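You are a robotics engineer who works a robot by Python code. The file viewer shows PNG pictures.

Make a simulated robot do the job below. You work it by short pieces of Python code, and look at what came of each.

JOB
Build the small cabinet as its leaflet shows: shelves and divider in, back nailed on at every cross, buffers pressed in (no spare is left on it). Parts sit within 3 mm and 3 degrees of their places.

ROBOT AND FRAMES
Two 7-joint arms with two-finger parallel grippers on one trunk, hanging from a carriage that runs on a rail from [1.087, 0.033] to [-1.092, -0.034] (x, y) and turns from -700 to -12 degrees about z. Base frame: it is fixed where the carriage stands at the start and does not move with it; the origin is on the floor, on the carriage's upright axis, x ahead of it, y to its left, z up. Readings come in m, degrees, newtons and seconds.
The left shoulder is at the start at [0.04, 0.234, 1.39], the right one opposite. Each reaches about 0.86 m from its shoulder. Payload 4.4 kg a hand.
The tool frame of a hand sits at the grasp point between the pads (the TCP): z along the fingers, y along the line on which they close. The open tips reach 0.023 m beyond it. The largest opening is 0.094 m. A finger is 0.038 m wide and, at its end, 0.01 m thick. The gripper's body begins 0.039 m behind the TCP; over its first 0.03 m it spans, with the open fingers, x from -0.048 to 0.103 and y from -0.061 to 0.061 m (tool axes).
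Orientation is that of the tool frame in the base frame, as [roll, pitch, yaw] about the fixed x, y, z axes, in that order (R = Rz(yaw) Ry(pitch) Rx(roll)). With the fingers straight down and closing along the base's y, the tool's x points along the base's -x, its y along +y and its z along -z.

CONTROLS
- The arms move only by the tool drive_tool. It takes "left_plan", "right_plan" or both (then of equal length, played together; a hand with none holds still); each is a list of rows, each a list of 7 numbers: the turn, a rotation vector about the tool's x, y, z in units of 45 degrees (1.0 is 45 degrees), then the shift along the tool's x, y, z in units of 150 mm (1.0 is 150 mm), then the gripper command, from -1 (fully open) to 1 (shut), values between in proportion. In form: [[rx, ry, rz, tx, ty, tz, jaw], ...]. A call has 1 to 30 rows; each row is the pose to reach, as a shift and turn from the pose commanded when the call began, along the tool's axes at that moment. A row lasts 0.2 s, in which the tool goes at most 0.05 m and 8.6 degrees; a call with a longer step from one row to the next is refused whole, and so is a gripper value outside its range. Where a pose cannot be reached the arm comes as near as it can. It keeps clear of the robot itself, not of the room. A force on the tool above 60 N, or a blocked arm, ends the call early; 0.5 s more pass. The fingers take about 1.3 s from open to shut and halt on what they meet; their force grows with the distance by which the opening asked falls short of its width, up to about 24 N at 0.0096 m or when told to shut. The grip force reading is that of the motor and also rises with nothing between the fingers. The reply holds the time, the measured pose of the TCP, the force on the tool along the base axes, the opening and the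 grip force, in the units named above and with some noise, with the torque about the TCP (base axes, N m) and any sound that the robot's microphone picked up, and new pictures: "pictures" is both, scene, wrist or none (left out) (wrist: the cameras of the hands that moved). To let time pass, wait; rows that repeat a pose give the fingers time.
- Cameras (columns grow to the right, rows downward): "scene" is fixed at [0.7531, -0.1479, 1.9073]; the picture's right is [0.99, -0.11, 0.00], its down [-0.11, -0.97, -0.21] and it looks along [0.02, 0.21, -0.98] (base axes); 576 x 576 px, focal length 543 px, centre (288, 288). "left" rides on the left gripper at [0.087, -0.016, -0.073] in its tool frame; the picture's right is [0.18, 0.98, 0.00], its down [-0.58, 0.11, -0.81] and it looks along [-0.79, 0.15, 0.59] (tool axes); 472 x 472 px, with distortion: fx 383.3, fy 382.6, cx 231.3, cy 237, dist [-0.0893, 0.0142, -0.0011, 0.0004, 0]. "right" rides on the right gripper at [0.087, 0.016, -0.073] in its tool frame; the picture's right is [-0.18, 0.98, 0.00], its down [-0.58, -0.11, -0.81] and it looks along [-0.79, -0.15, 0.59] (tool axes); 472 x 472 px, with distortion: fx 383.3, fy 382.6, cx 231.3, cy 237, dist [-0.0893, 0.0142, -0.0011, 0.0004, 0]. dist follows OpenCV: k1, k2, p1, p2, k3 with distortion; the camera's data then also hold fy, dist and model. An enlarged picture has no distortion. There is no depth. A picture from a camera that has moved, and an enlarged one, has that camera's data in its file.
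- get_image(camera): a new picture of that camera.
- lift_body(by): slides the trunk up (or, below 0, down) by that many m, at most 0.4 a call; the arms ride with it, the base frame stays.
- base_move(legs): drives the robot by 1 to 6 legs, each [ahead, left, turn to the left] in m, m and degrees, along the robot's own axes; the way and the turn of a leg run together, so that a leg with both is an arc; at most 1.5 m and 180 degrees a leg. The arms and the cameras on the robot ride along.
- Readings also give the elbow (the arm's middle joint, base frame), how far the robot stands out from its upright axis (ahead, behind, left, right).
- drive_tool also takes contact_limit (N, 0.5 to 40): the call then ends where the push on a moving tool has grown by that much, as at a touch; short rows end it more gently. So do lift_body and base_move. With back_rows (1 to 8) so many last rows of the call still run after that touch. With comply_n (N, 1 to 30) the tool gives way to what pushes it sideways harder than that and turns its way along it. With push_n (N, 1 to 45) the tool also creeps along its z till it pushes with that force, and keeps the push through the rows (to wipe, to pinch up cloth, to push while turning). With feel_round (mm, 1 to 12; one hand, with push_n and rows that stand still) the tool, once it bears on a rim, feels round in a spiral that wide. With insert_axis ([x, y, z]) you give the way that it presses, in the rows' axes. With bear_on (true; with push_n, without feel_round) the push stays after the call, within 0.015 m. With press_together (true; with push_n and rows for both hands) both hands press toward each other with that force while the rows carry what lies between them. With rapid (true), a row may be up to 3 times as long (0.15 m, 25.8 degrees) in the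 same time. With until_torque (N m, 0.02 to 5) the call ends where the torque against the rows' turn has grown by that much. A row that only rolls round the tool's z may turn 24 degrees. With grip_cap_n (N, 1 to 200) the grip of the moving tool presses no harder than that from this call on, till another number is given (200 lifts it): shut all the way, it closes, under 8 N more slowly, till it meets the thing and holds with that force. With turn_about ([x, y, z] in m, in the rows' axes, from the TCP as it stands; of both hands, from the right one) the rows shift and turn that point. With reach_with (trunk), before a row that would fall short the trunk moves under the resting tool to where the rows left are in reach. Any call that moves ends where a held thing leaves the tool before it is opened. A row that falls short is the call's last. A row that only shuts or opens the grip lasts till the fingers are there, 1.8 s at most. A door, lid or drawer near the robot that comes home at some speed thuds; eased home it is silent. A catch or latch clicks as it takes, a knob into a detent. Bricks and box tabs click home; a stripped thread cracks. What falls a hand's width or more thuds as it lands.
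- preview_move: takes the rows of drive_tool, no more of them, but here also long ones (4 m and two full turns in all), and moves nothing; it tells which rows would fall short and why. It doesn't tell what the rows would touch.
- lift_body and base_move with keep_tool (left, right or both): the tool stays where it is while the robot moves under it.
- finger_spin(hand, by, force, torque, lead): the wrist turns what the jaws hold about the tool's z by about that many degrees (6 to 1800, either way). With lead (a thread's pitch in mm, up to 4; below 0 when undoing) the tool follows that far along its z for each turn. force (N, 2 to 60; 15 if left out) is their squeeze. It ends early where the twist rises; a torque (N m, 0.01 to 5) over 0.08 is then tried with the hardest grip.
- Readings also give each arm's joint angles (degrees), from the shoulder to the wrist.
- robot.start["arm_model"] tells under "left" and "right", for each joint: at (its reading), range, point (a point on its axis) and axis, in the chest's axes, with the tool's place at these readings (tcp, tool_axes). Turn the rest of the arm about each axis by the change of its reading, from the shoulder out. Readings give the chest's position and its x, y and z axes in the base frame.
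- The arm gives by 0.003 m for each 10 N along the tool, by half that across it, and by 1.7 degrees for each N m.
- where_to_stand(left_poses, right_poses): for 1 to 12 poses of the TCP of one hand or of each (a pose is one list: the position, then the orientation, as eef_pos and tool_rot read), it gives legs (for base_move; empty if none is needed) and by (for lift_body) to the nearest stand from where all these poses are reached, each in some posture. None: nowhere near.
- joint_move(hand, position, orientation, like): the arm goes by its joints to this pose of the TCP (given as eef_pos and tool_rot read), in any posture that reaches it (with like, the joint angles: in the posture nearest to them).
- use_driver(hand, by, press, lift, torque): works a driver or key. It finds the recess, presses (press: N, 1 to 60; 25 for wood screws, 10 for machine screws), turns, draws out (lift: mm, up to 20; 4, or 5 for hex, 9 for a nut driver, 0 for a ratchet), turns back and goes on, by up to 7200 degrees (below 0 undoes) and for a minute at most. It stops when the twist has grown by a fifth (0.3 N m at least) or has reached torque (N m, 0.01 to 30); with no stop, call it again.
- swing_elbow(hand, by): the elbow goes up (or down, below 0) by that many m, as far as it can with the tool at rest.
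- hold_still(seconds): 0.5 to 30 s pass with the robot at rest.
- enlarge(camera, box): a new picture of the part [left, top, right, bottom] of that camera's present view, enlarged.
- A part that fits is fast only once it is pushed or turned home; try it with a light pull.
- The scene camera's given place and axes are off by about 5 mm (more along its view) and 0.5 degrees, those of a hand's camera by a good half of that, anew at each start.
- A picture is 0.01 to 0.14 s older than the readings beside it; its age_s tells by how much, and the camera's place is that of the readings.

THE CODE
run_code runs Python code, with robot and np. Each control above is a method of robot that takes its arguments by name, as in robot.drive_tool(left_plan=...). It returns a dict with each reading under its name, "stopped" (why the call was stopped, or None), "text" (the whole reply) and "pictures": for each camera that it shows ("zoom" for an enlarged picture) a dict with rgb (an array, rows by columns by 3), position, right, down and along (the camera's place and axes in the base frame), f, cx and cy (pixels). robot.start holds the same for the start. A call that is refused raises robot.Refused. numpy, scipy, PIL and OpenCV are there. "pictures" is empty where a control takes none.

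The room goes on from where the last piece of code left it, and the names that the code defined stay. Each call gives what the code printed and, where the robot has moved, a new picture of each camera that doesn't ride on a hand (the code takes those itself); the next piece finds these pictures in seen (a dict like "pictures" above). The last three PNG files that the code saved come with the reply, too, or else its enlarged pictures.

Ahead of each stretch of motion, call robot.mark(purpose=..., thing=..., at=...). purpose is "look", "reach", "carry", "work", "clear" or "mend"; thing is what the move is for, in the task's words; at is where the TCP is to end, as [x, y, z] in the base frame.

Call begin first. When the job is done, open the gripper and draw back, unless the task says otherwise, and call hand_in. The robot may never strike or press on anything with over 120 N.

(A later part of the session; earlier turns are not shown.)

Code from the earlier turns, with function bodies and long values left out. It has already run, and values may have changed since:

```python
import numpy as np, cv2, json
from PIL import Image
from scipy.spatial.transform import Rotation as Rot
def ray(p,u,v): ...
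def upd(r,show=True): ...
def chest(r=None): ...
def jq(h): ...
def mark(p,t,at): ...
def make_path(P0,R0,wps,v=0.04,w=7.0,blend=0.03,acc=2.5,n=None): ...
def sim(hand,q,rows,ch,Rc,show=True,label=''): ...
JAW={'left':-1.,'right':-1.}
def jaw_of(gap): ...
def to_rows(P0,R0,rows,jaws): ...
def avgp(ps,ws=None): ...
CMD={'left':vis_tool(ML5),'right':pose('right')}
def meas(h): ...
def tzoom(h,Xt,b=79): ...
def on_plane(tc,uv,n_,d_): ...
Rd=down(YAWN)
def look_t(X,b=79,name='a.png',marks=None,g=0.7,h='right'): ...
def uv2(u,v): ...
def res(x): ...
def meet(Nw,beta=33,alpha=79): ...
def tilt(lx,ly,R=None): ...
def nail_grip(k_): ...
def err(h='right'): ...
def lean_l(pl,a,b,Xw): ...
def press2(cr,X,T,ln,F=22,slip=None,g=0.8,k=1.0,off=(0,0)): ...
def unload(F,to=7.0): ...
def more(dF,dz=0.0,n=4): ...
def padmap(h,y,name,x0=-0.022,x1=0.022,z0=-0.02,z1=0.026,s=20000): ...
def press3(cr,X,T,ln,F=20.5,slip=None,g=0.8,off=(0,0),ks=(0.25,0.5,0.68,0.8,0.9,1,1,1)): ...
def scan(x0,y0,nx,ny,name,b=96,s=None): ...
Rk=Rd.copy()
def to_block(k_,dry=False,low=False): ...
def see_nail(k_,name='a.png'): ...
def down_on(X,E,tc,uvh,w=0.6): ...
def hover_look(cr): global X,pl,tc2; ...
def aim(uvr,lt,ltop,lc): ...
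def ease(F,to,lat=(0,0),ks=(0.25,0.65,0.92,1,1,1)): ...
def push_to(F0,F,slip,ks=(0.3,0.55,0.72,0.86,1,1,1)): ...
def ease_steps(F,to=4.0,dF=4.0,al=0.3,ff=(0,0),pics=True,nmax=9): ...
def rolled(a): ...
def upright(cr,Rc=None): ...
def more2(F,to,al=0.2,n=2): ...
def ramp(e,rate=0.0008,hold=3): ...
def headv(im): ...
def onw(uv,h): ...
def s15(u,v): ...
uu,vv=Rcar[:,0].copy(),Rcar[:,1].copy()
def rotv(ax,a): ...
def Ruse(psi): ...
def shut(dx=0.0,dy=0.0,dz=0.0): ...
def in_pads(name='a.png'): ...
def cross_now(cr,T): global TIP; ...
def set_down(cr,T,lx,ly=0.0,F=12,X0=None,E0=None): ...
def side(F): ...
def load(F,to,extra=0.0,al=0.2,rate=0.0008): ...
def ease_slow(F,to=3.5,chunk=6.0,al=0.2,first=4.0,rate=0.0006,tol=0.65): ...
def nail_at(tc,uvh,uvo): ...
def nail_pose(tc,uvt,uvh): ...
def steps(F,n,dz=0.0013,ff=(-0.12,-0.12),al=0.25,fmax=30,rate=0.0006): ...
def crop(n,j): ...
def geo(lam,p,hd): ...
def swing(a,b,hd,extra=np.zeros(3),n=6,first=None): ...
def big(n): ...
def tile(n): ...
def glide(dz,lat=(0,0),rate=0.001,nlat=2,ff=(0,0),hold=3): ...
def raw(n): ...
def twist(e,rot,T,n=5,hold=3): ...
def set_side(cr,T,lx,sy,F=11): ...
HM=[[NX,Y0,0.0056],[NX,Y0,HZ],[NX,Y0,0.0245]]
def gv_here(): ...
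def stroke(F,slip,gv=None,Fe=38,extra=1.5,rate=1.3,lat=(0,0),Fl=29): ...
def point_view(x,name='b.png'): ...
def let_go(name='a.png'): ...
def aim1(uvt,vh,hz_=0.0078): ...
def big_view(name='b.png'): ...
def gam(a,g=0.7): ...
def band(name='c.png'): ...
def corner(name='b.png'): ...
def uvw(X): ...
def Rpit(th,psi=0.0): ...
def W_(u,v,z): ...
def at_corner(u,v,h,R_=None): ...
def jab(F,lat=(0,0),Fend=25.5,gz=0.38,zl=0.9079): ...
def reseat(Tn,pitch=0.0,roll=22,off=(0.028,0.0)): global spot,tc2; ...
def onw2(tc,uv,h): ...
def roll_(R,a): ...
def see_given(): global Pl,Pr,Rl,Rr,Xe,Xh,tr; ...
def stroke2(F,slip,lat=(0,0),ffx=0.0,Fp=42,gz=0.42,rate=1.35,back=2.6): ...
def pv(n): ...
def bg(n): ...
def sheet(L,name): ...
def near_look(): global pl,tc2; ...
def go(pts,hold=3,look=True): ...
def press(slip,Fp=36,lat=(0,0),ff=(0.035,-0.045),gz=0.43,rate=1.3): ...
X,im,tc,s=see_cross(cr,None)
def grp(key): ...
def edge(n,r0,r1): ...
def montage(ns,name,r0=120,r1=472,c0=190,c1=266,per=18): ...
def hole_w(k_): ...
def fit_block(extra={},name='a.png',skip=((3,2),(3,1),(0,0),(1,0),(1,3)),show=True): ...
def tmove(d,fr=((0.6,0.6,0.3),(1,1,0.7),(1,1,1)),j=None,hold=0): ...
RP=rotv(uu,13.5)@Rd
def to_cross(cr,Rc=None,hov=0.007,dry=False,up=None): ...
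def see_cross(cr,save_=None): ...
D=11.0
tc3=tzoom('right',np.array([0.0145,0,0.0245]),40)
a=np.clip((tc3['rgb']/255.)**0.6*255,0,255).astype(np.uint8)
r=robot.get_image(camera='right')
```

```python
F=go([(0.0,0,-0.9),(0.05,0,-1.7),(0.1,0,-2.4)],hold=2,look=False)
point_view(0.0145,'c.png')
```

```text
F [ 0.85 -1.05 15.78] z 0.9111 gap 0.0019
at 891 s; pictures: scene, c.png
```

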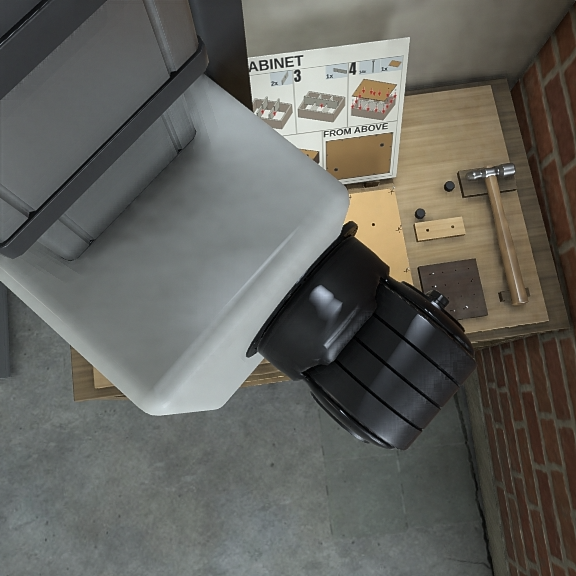

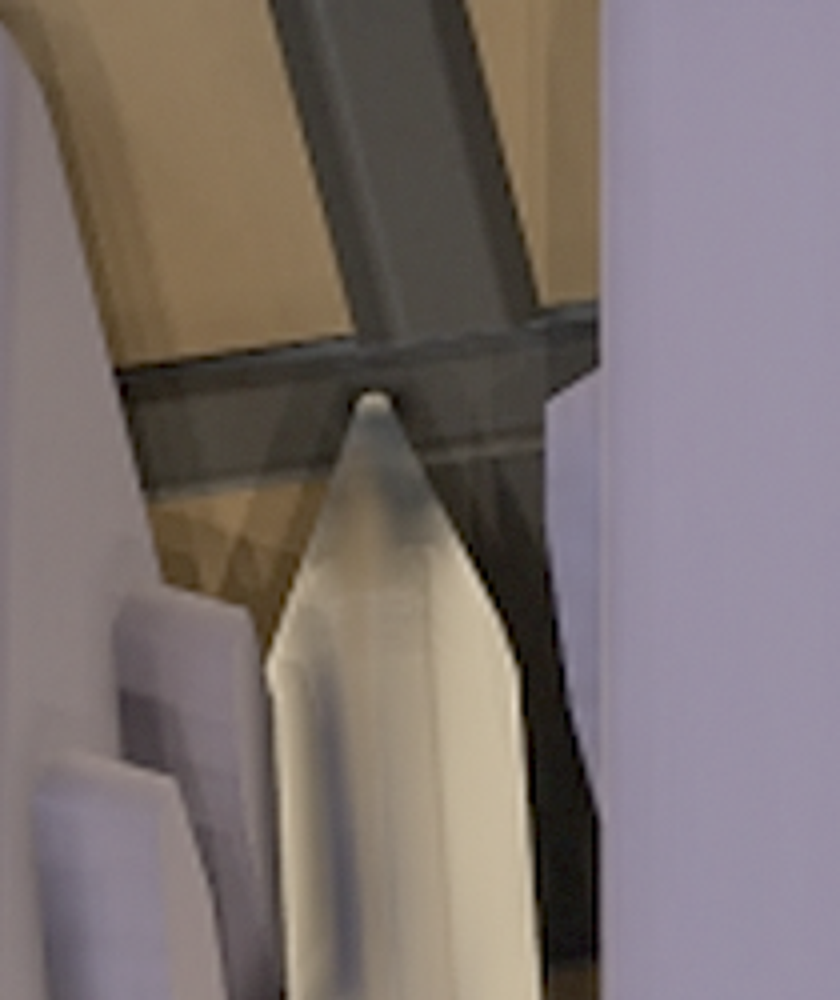

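```python
def to_hole(k_,Tq,Rq,F0=16,hov=0.006):
    P,R=CMD['right']; HOLE=hole_w(k_)+Rk@np.array([0.0014,0,0]); Ph_=HOLE+[0,0,hov]-Rq@Tq+Rk@np.array([0.0005,-0.0003,0.002]); mark('mend','nail',Ph_-[0,0,hov])
    s=F0/22
    pre=[(P+np.array(x)*0.001,R,0) for x in ((-0.5*s,1.0*s,3.5*s),(-1.0*s,2.0*s,7.5*s),(-1.2*s,2.4*s,11*s+2),(-1.2*s,2.4*s,11*s+9))]
    P1=pre[-1][0]
    rows=pre+make_path(P1,R,[(P1+[0.008,-0.008,0.04],R),(np.array([max(0.9,P[0]+0.03),0.13,0.97]),Rq),(np.array([Ph_[0]-0.03,Ph_[1]+0.01,0.95]),Rq),(Ph_+[0,0,0.04],Rq),(Ph_+[0,0,0.004],Rq)],0.044,7,0.018,acc=1.5)+[(Ph_+[0,0,0.001],Rq,0),(Ph_,Rq,0)]
    sim('right',jq('right'),rows,*chest(),label='sim'); assert len(rows)<=30
    r=robot.drive_tool(right_plan=to_rows(P,R,rows,[1.0]*len(rows)),pictures='none'); upd(r,False); CMD['right']=rows[-1][:2]
    print(r['stopped'],r['right_finger_gap'],(err()*1000).round(1)); return r
# where the point is in the tool, from the last close-up
tc3=tzoom('right',np.array([0.0145,0,0.0225]),40); Pa,Ra=avgp(list(meas('right')))
Tq=on_plane(tc3,(372/4+130-.4,400/4+110-.4),Ra[2],-0.0268); print(Tq*1000)
Tq=Tq+Ra.T@np.array([0,0,-0.0003])
r=to_hole((3,3),Tq,RP)
HB,tcb=fit_block(name='b.png'); print(HB[(3,3)]*1000)
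tc2=look_t([0.014,0,0.018],118,'a.png',marks=[HB[(3,3)],Tq],g=0.55)
```

```text
[14.4713 -0.4056 24.0725]
sim 24 rows q [ 27.  45. -81.  64.  68. -27. -26.] elb [ 1.09  -0.209  1.234] err 0.0 0.0 margin 24.0 j 2 {'carcass': (0.049, 'cam'), 'nails': (0.025, 'cam')}
None 0.0019 [-3.4 -0.2  1.6]
fit [ 1.58  0.5  -0.35  0.04  0.11  0.13] res px {(0, 1): [0.1, -0.1], (0, 2): [0.0, 0.1], (1, 1): [0.1, -0.0], (1, 2): [-0.1, 0.1], (2, 1): [-0.1, 0.1], (2, 2): [0.1, -0.1]}
[18.6604  0.7604 26.6486]
at 896 s; pictures: scene, b.png, a.png
```

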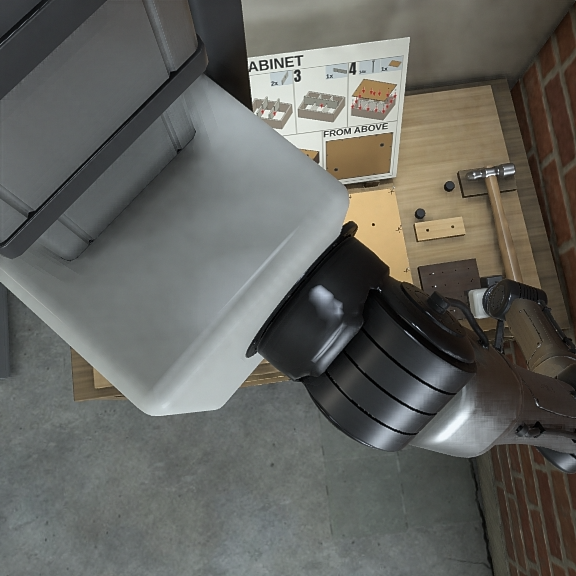

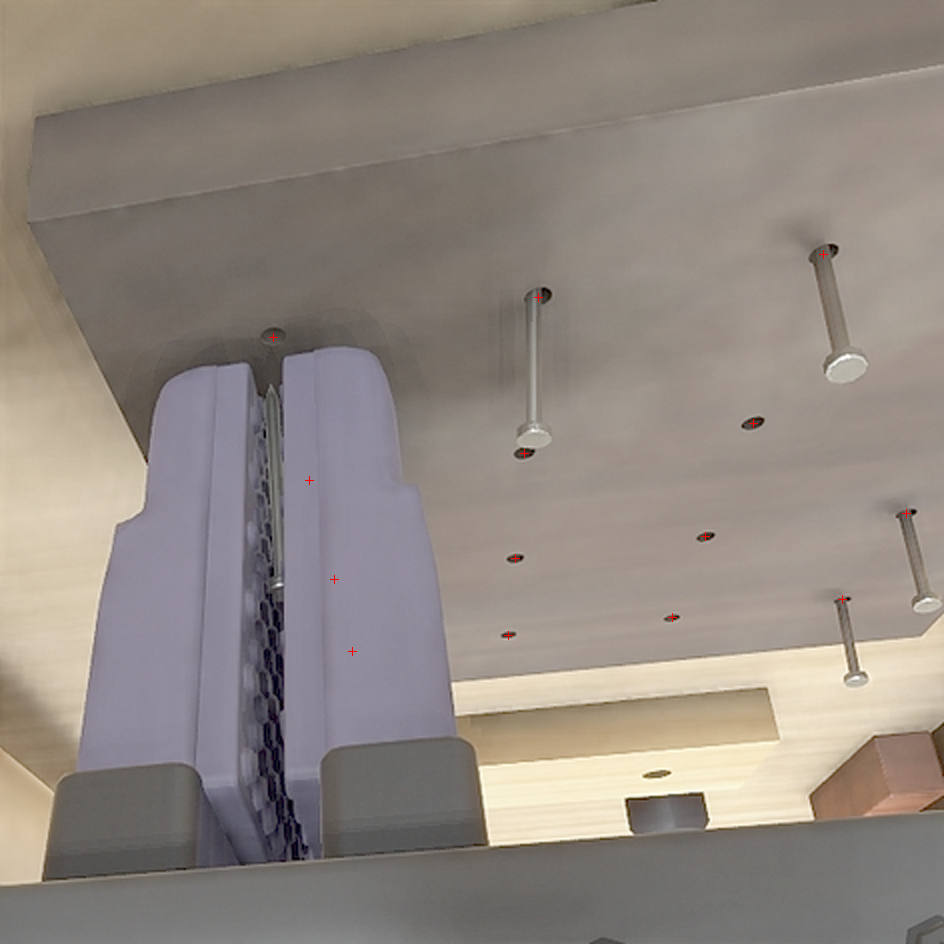

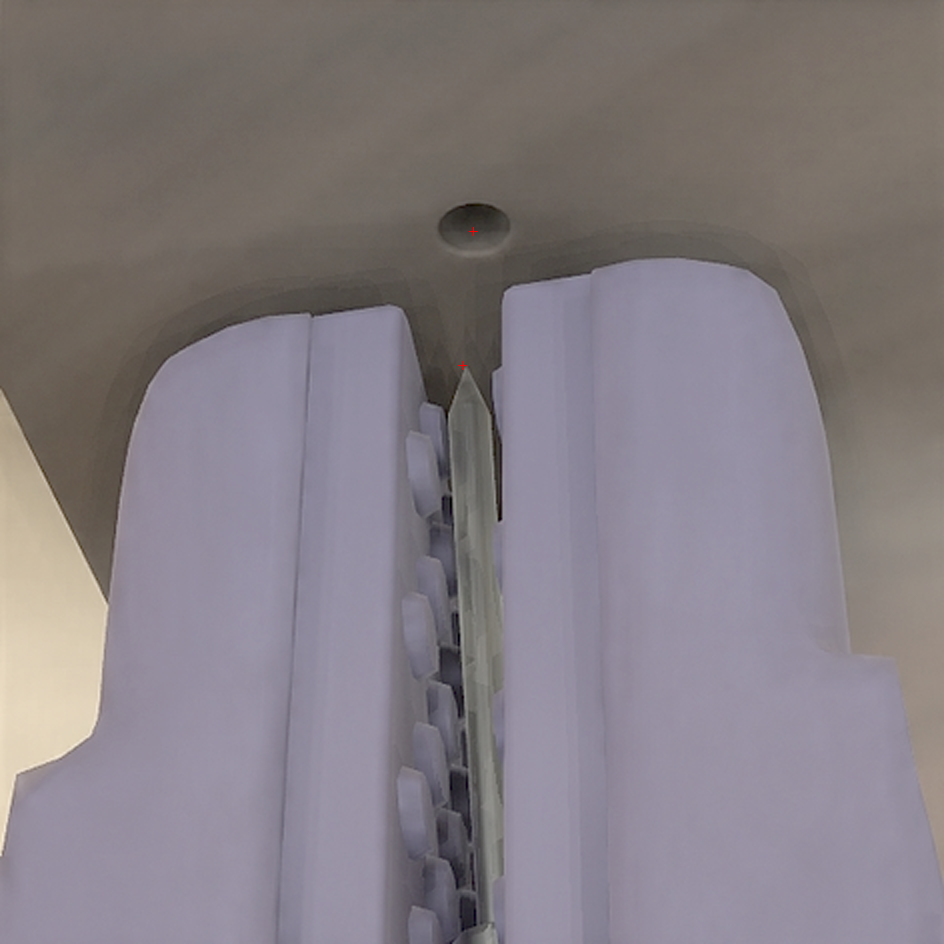

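```python
Tq=on_plane(tc2,uv2(467,366),np.array([0,0,1.]),0.0242); print(Tq*1000)
def wmove(d,fr=((0.6,0.6,0.3),(1,1,0.7),(1,1,1)),j=None,hold=0):
    P,R=CMD['right']; d=np.array(d,float)*0.001; j=JAW['right'] if j is None else j
    rows=[[0,0,0,*(R.T@(d*np.array(k_))/0.15),j] for k_ in list(fr)+[(1,1,1)]*hold]
    r=robot.drive_tool(right_plan=rows,pictures='none'); upd(r,False); CMD['right']=(P+d,R); JAW['right']=j
    print('F',r.get('right_mean force',r['right_contact_force']),'gap',r['right_finger_gap'],'err',(R@err()*1000).round(1),r['stopped'] or ''); return r
def hole_look(k_):
    global HB,tc2,wq
    HB,tcb=fit_block(show=False); R=CMD['right'][1]; wq=R@(HB[k_]-Tq)*1000; print('to go',wq.round(2))
    tc2=look_t(Tq+[0,0,0.001],60,'a.png',marks=[HB[k_],Tq+R.T@np.array([0,0,wq[2]*0.001])],g=0.5)
wq=CMD['right'][1]@(HB[(3,3)]-Tq)*1000; print(wq)
r=wmove((wq[0]*0.9,wq[1]*0.9,wq[2]+1.2)); hole_look((3,3))
```

```text
[14.5848 -0.2156 24.2   ]
[-0.8675 -3.4208 -3.3324]
F [0.7, 0.2, -0.3] gap 0.0019 err [-0.2  4.3  0.5] 
fit [ 1.57  0.17 -1.38 -0.34  0.19 -0.16] res px {(0, 1): [0.3, -0.1], (0, 2): [-0.1, 0.0], (1, 1): [0.1, -0.0], (1, 2): [-0.6, 0.1], (2, 1): [-0.3, -0.0], (2, 2): [0.6, -0.1]}
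to go [ 0.7  -1.01 -1.53]
at 897 s; pictures: scene, a.png
```

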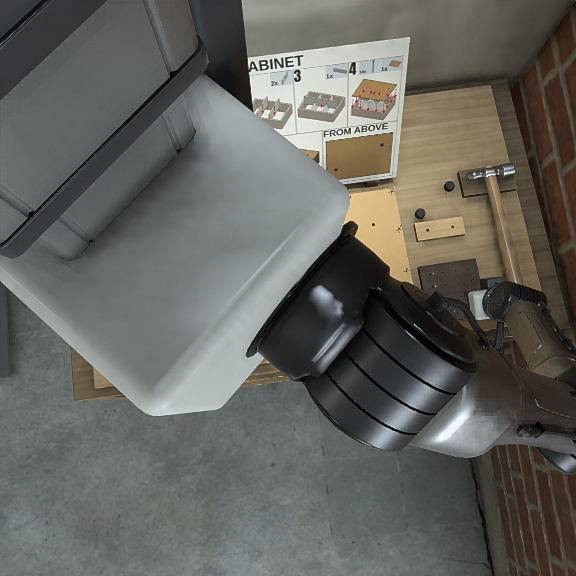

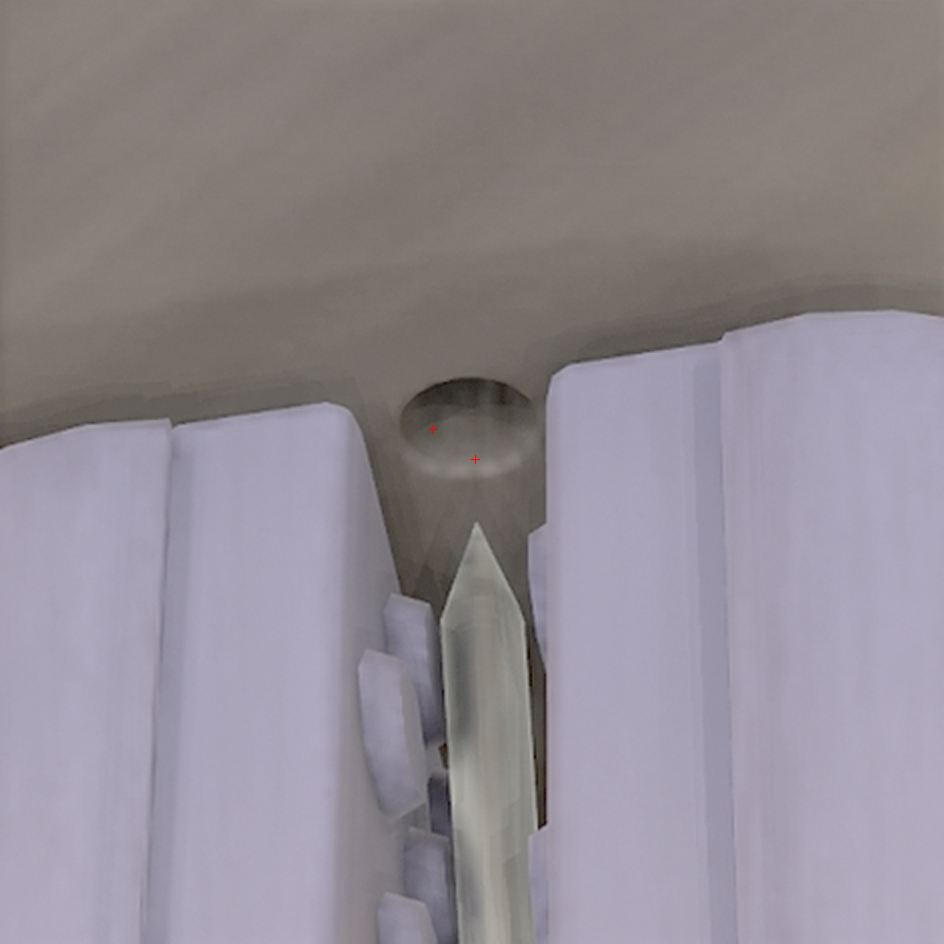

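```python
r=wmove((0.0,-1.2,-1.2),fr=((1,1,0.4),(1,1,1)),hold=1); hole_look((3,3))
```

```text
F [-0.4, -0.1, -0.5] gap 0.0019 err [-0.4  4.4  0.2] 
fit [ 2.44 -0.13 -1.13 -1.02 -0.11 -0.11] res px {(0, 1): [0.7, 0.5], (0, 2): [-0.5, -0.1], (1, 1): [0.2, 0.0], (1, 2): [-1.1, -0.7], (2, 1): [-0.5, -0.7], (2, 2): [1.2, 1.1]}
to go [ 1.35 -0.6  -1.04]
at 898 s; pictures: scene, a.png
```

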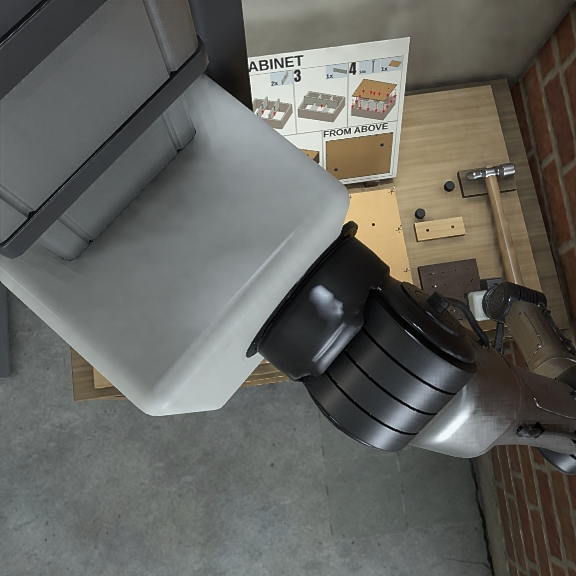

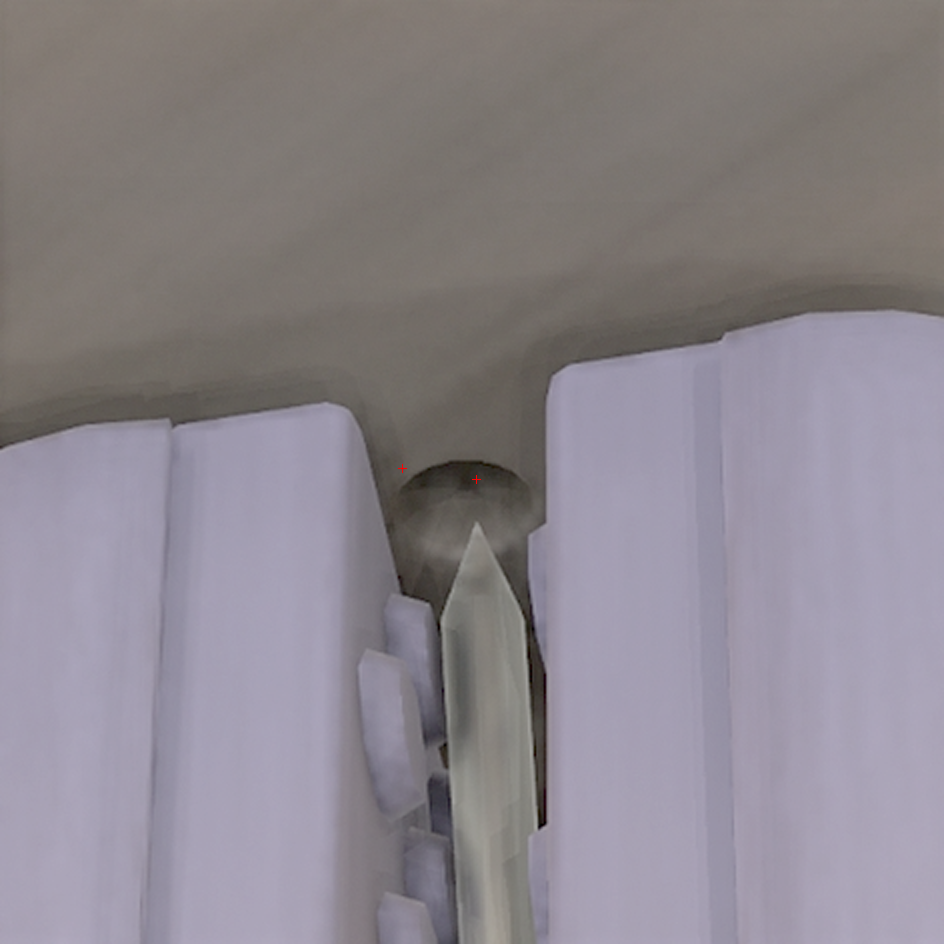

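```python
r=wmove((0.1,-0.1,-0.9),fr=((1,1,1),),hold=2); tc2=look_t(Tq+[0,0,0.001],60,'a.png',marks=[Tq],g=0.5)
```

```text
F [0.08, -0.1, -0.07] gap 0.0019 err [0.4 4.5 0.3]
at 899 s; pictures: scene, a.png
```

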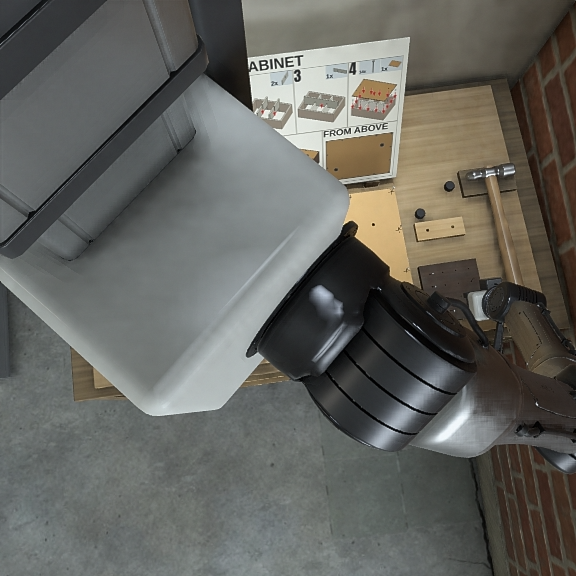

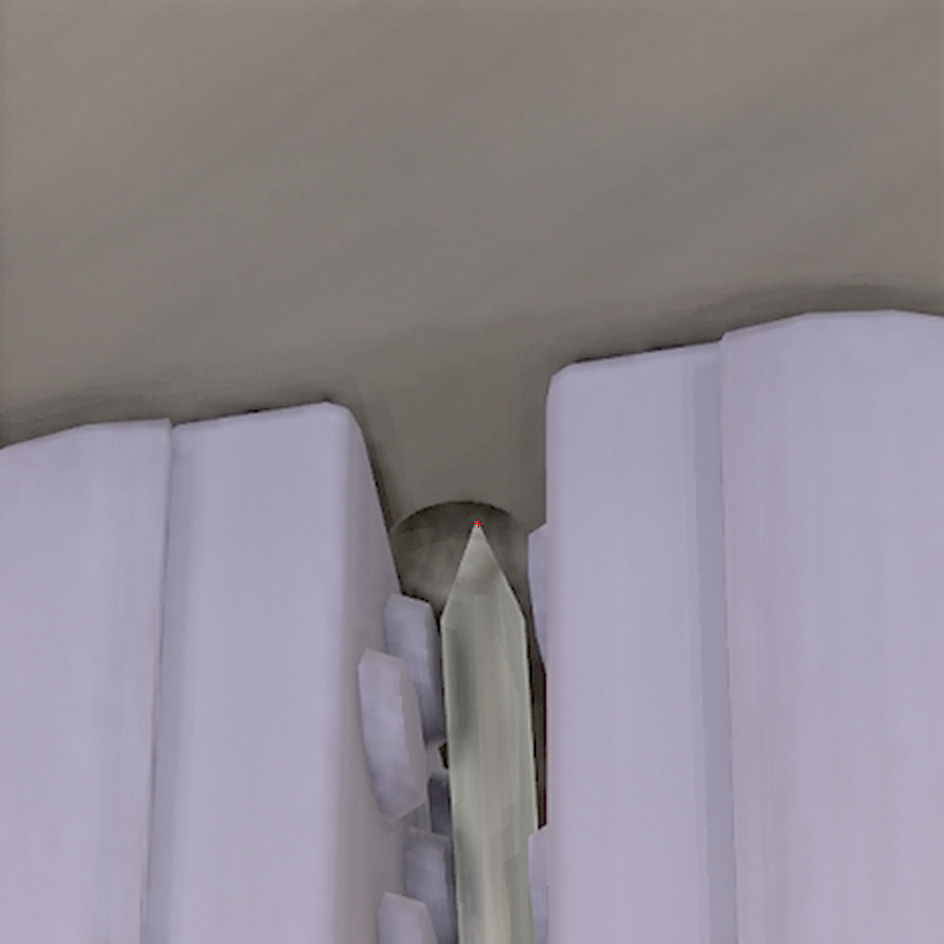

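```python
r=robot.drive_tool(right_plan=[[0,0,0,0,0,0,jaw_of(0.007)]],pictures='none'); upd(r,False); JAW['right']=jaw_of(0.007)
tcs=look_t([0.012,0,0.015],100,'b.png',marks=HM); print(r['right_finger_gap'],r['right_contact_force'])
```

```text
0.0064 [0.1, 0.2, -0.8]
at 900 s; pictures: scene, b.png
```

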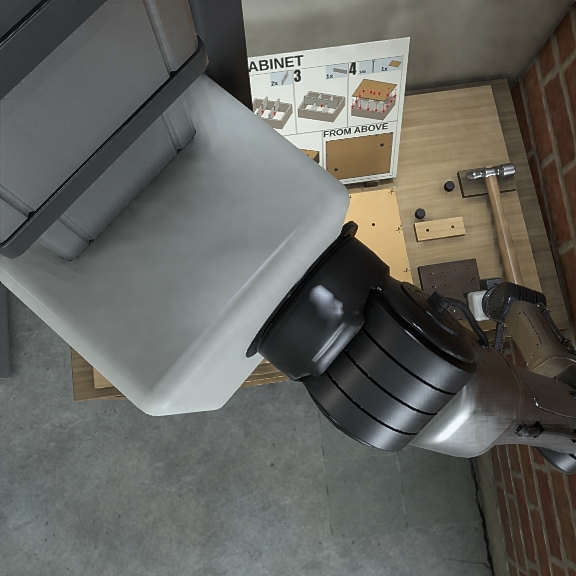

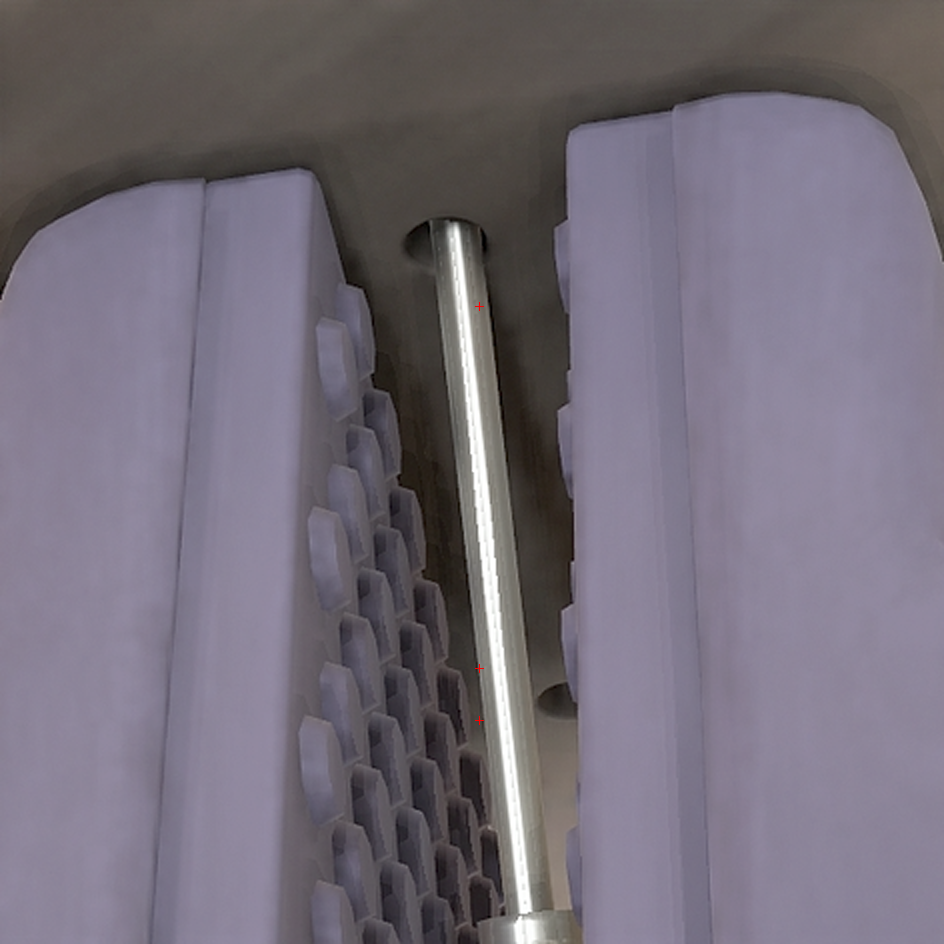

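```python
tcs=look_t([0.008,0,0.008],150,'b.png',marks=HM)
Pa,Ra=avgp(list(meas('right'))); print(Pa,Rot.from_matrix(Ra).as_euler('xyz',degrees=True))
```

```text
[1.1695 0.009  0.8124] [-179.8711   13.5129  -87.8707]
at 900 s; pictures: b.png
```

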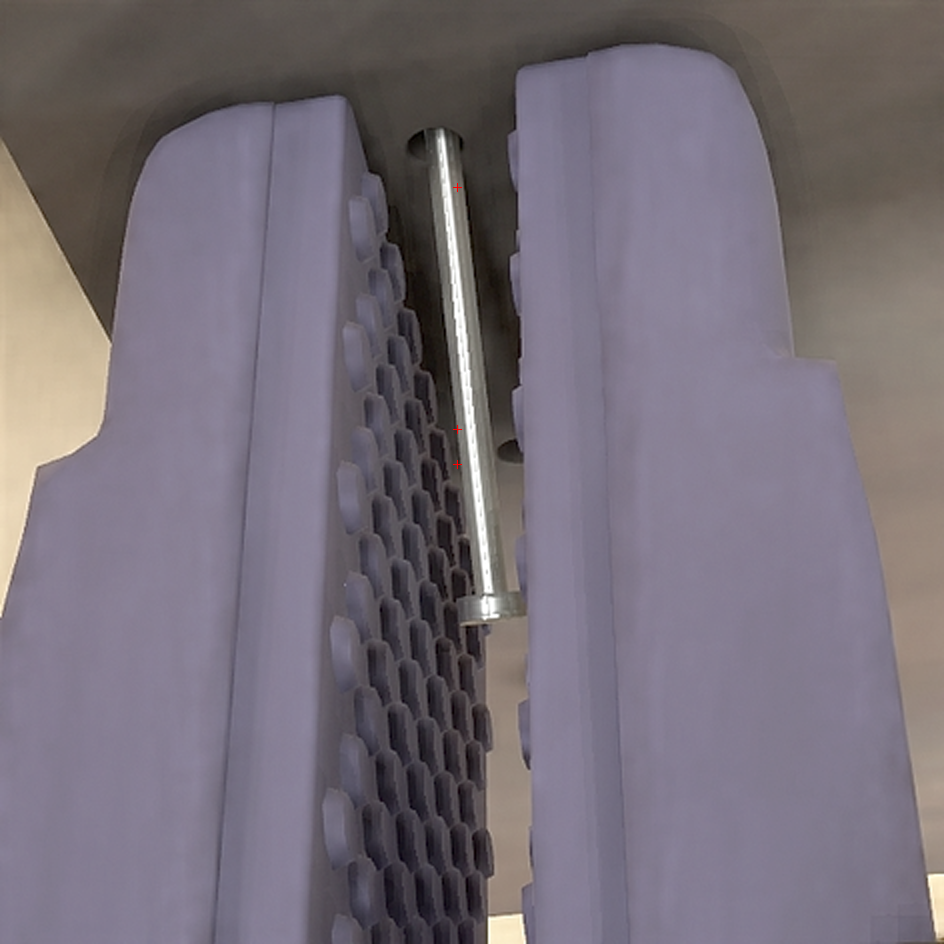

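```python
Ho=on_plane(tcs,uv2(446,148),Ra[2],-0.0269); o,d=ray(tcs,*uv2(493,619)); d=d/np.linalg.norm(d)
for s_ in (0.06,0.12,0.18):
    t=(Ho-o)@d-0.0235*s_; Hd=o+d*t; a=Ho-Hd
    print(Ho*1000,Hd*1000,np.linalg.norm(a)*1000,np.degrees(np.arctan2(a[0],a[2])),'dia',70/2/tcs['f']*((Hd-o)@tcs['along'])*1000)
Image.fromarray(tcs['rgb'][285:325,215:275]).resize((900,600),Image.BICUBIC).save('a.png')
```

```text
[13.7819 -0.2092 24.3544] [-0.1541 -0.4309  6.4766] 22.668788867354163 37.9369094558393 dia 3.372099212288062
[13.7819 -0.2092 24.3544] [ 0.8927 -0.2615  5.5473] 22.79996247173841 34.42423011710856 dia 3.330772421066187
[13.7819 -0.2092 24.3544] [ 1.9395 -0.0921  4.618 ] 23.01692396287305 30.9648665530997 dia 3.2894456298443133
at 900 s; pictures: a.png
```

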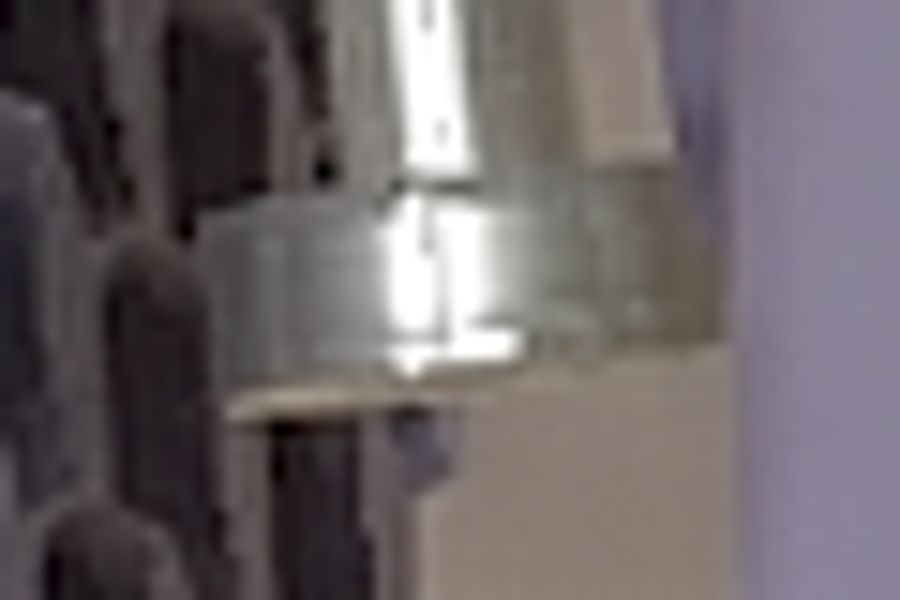

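```python
Hd=np.array([0.0002,-0.0004,0.0062]); Hww=Pa+Ra@Hd; Hoo=Pa+Ra@Ho
R=CMD['right'][1]; d=R@np.array([-9.5,-0.2,-3.8])+[0,1.5,0]; print(d)
r=wmove(d,fr=((0.15,0.15,0.4),(0.6,0.6,0.85),(0.92,0.92,1),(1,1,1)),j=jaw_of(0.009))
Pb,Rb=avgp(list(meas('right'))); a_,b_=Rb.T@(Hww-Pb),Rb.T@(Hoo-Pb); print(a_*1000,b_*1000)
tcs=look_t([0.014,0,0.017],118,'b.png',marks=[a_,b_])
```

```text
[-0.0661  9.8526  5.9127]
F [0.0, -1.1, 0.1] gap 0.0088 err [-0.1  4.7  1.6] 
[11.6708 -0.6148 10.8742] [25.2619 -0.4323 29.0218]
at 901 s; pictures: scene, b.png
```

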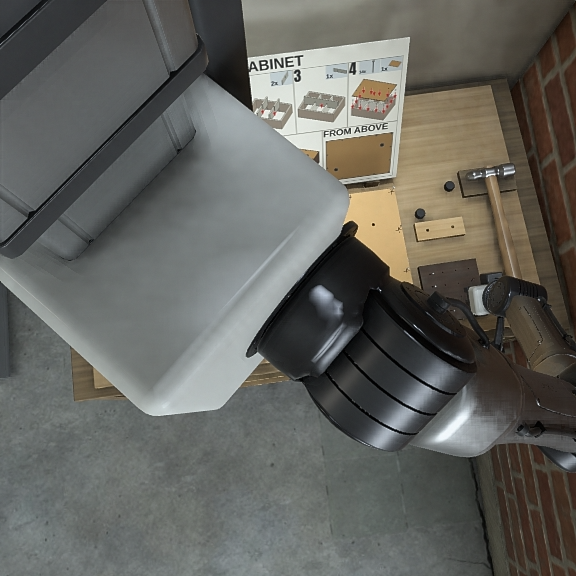

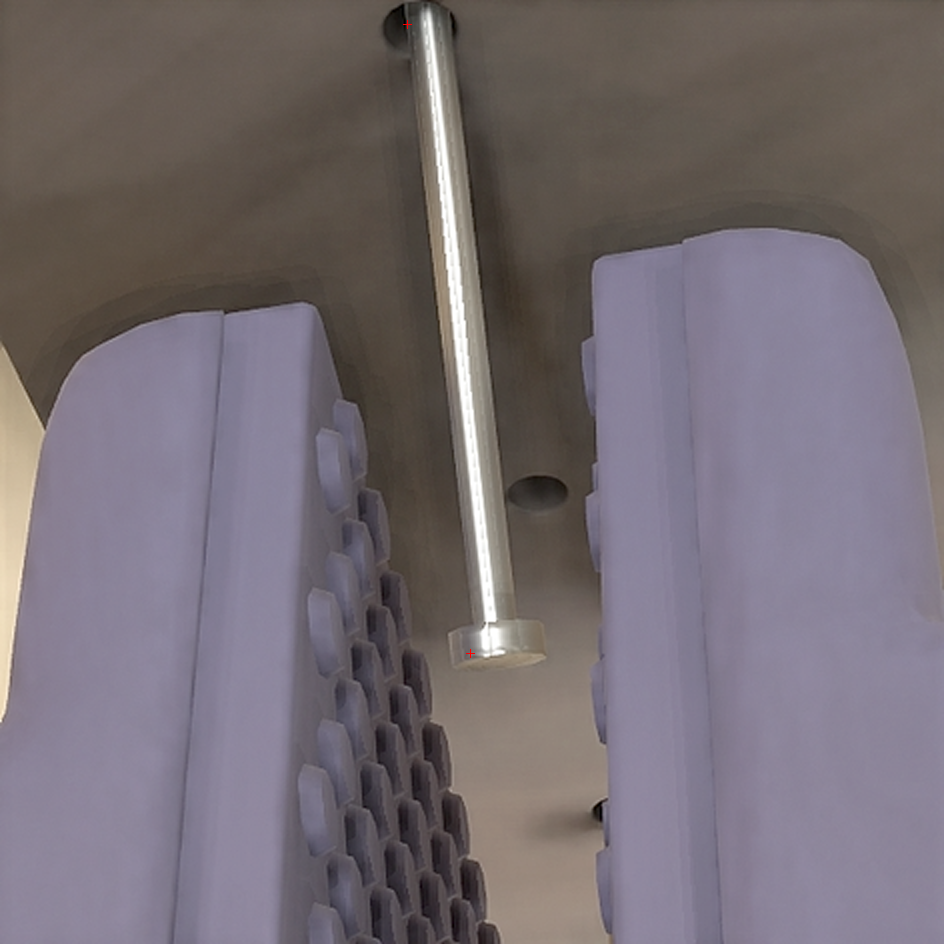

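```python
r=shut(0.4,0.2,1.6); assert r['right_finger_gap']>0.0015
Pb,Rb=avgp(list(meas('right'))); a_,b_=Rb.T@(Hww-Pb),Rb.T@(Hoo-Pb); print(a_*1000,b_*1000)
tcs=look_t([0.016,0,0.018],118,'b.png',marks=[a_,b_])
```

```text
shut 0.0022 24.1 [-0.9, -0.1, -0.9]
[10.7736 -1.2746  9.3283] [24.3583 -1.0958 27.4807]
at 902 s; pictures: scene, b.png
```

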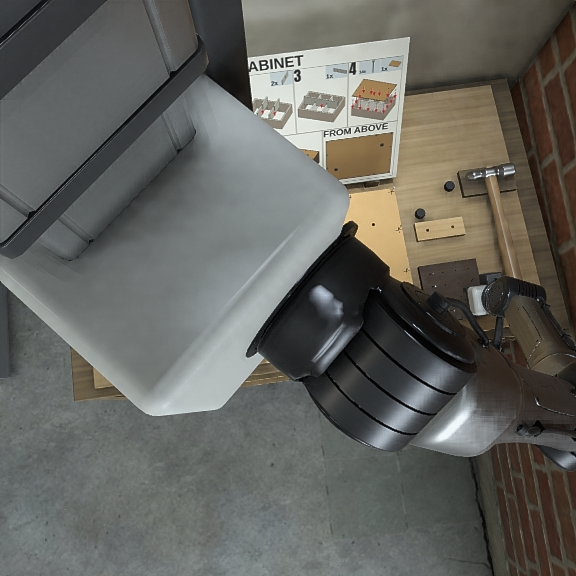

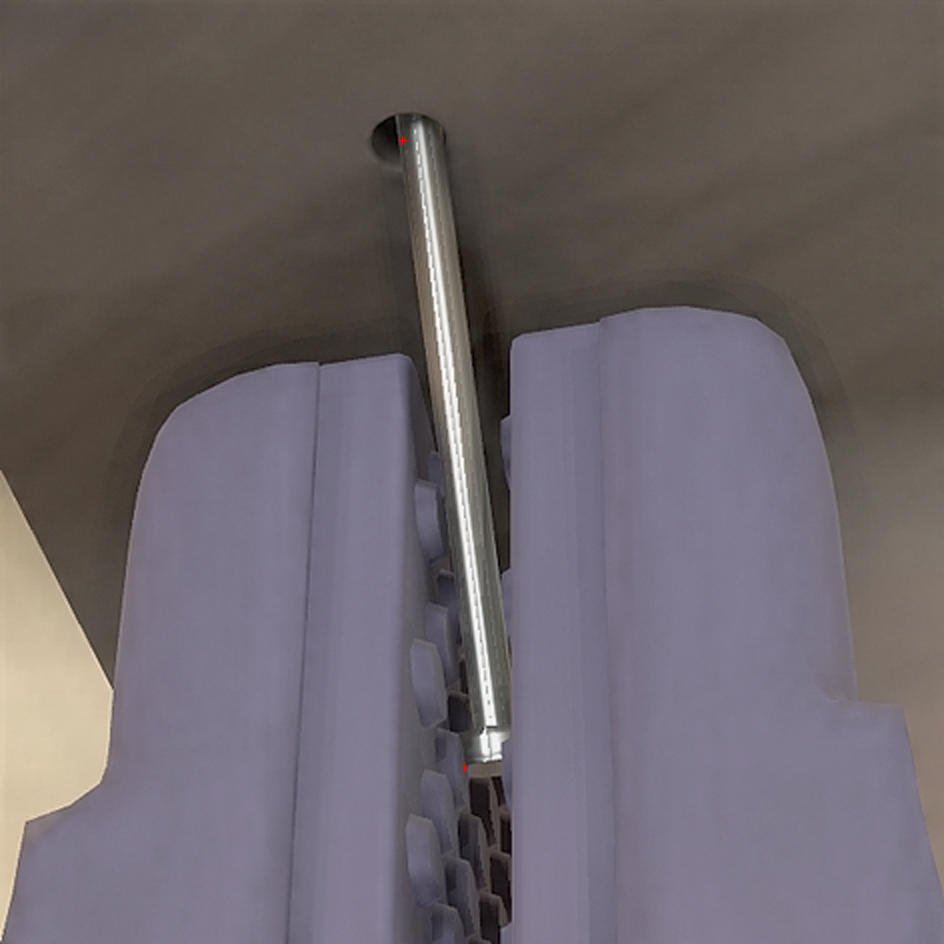

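```python
r=wmove((0.6,-9.3,-3.0),fr=((0.25,0.25,0.1),(0.6,0.6,0.4),(0.9,0.9,0.8),(1,1,1)))
Pb,Rb=avgp(list(meas('right'))); b_=Rb.T@(Hoo-Pb); print(b_*1000)
tcs=look_t([0.012,0,0.016],100,'b.png',marks=[[0.0108,0,0.0093],b_])
```

```text
F [0.1, 1.9, 0.7] gap 0.0022 err [-0.6  4.6  1.2] 
[14.9725 -0.9318 26.3616]
at 903 s; pictures: scene, b.png
```

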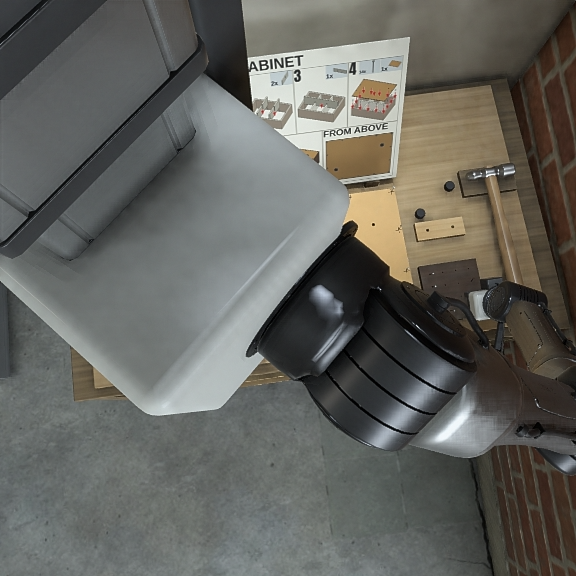

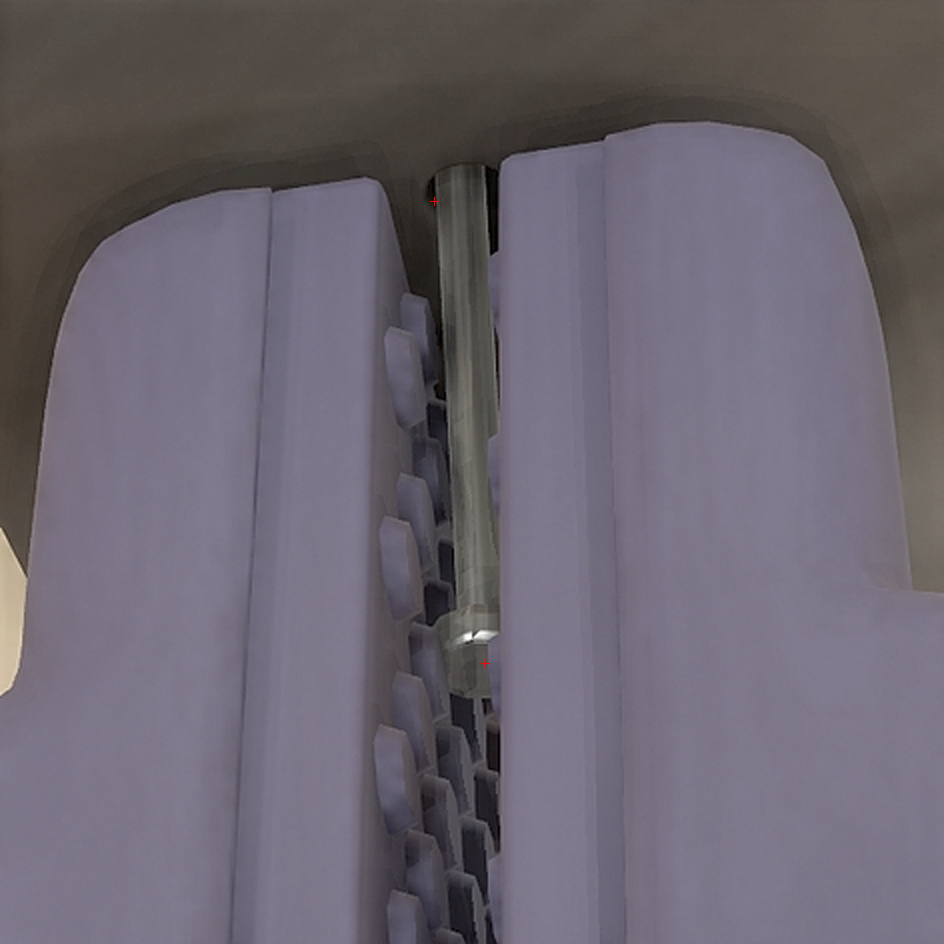

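```python
RP=rotv(uu,15)@Rd; TIP=np.array([0.0176,0.0,0.0339]); cr=(-0.1725,0.1225)
r=to_cross(cr,hov=0.006); hover_look(cr)
```

```text
sim 25 rows q [ 12.   2. -89.  90.   3. -77.  41.] elb [ 0.873 -0.054  1.123] err 0.0 0.0 margin 25.0 j 2 {'nails': (0.046, 'cam')}
None 0.0022 [0.0, -1.0, 0.0] err [-0.2 -0.1 -1.4]
cross in tool [18.5 -1.  42.2] expected [19.3 -0.5 42. ] score 0.8
at 909 s; pictures: scene, b.png, a.png
```

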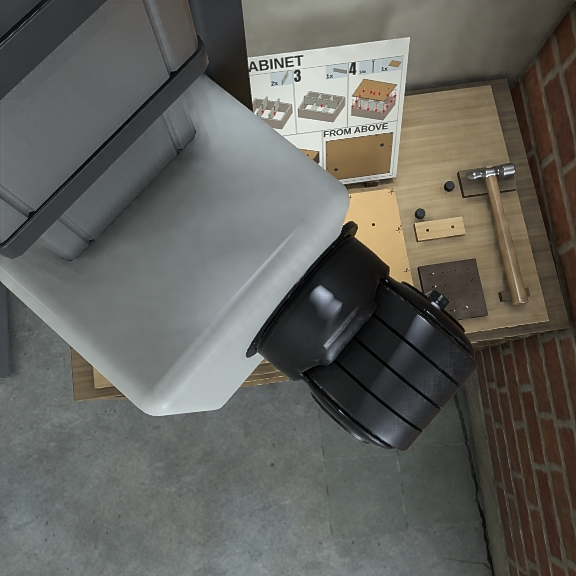

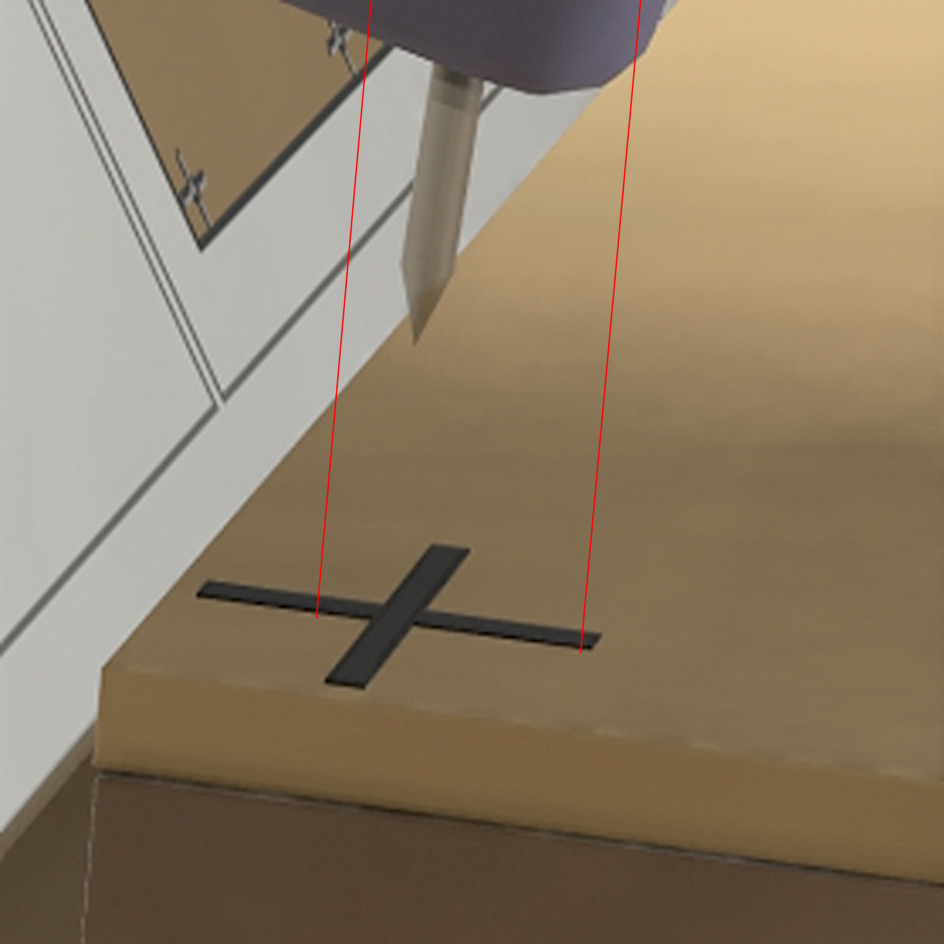

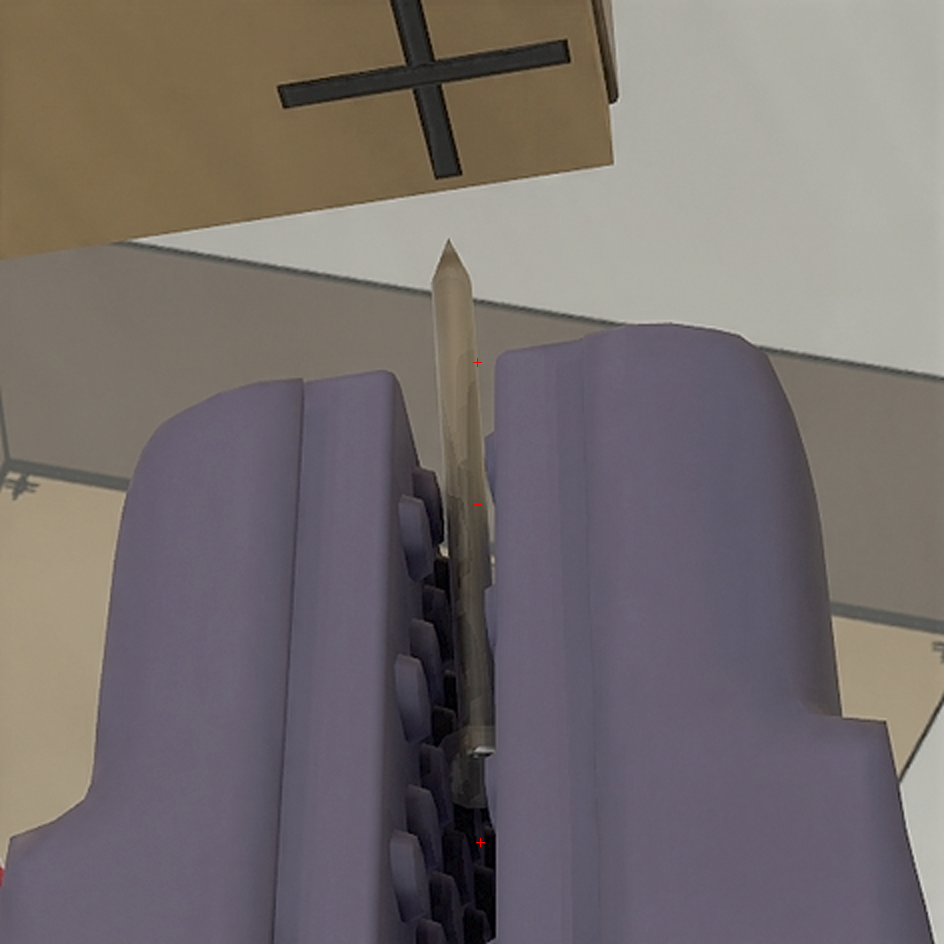

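```python
T_,lx=aim((448,238),(414,346),(456,76),(398,616))
P,R=CMD['right']; w=R@(X-T_); print((w*1000).round(1))
d=np.r_[w[0],w[1],w[2]+0.0016]; mark('carry','nail',P+w)
r=robot.drive_tool(right_plan=[[0,0,0,*(R.T@(d*k_)/0.15),1] for k_ in ([0.8,0.8,0.45],[1,1,0.85],[1,1,1])],pictures='none'); upd(r,False); CMD['right']=(P+d,R)
near_look(); print((err()*1000).round(1))
```

```text
tip [16.21 -0.41 34.09] cross [18.5  -1.03 42.19] lean 11.3
[ 0.6 -0.1 -8.4]
[0.1 0.3 1.5]
at 910 s; pictures: scene, b.png, a.png
```

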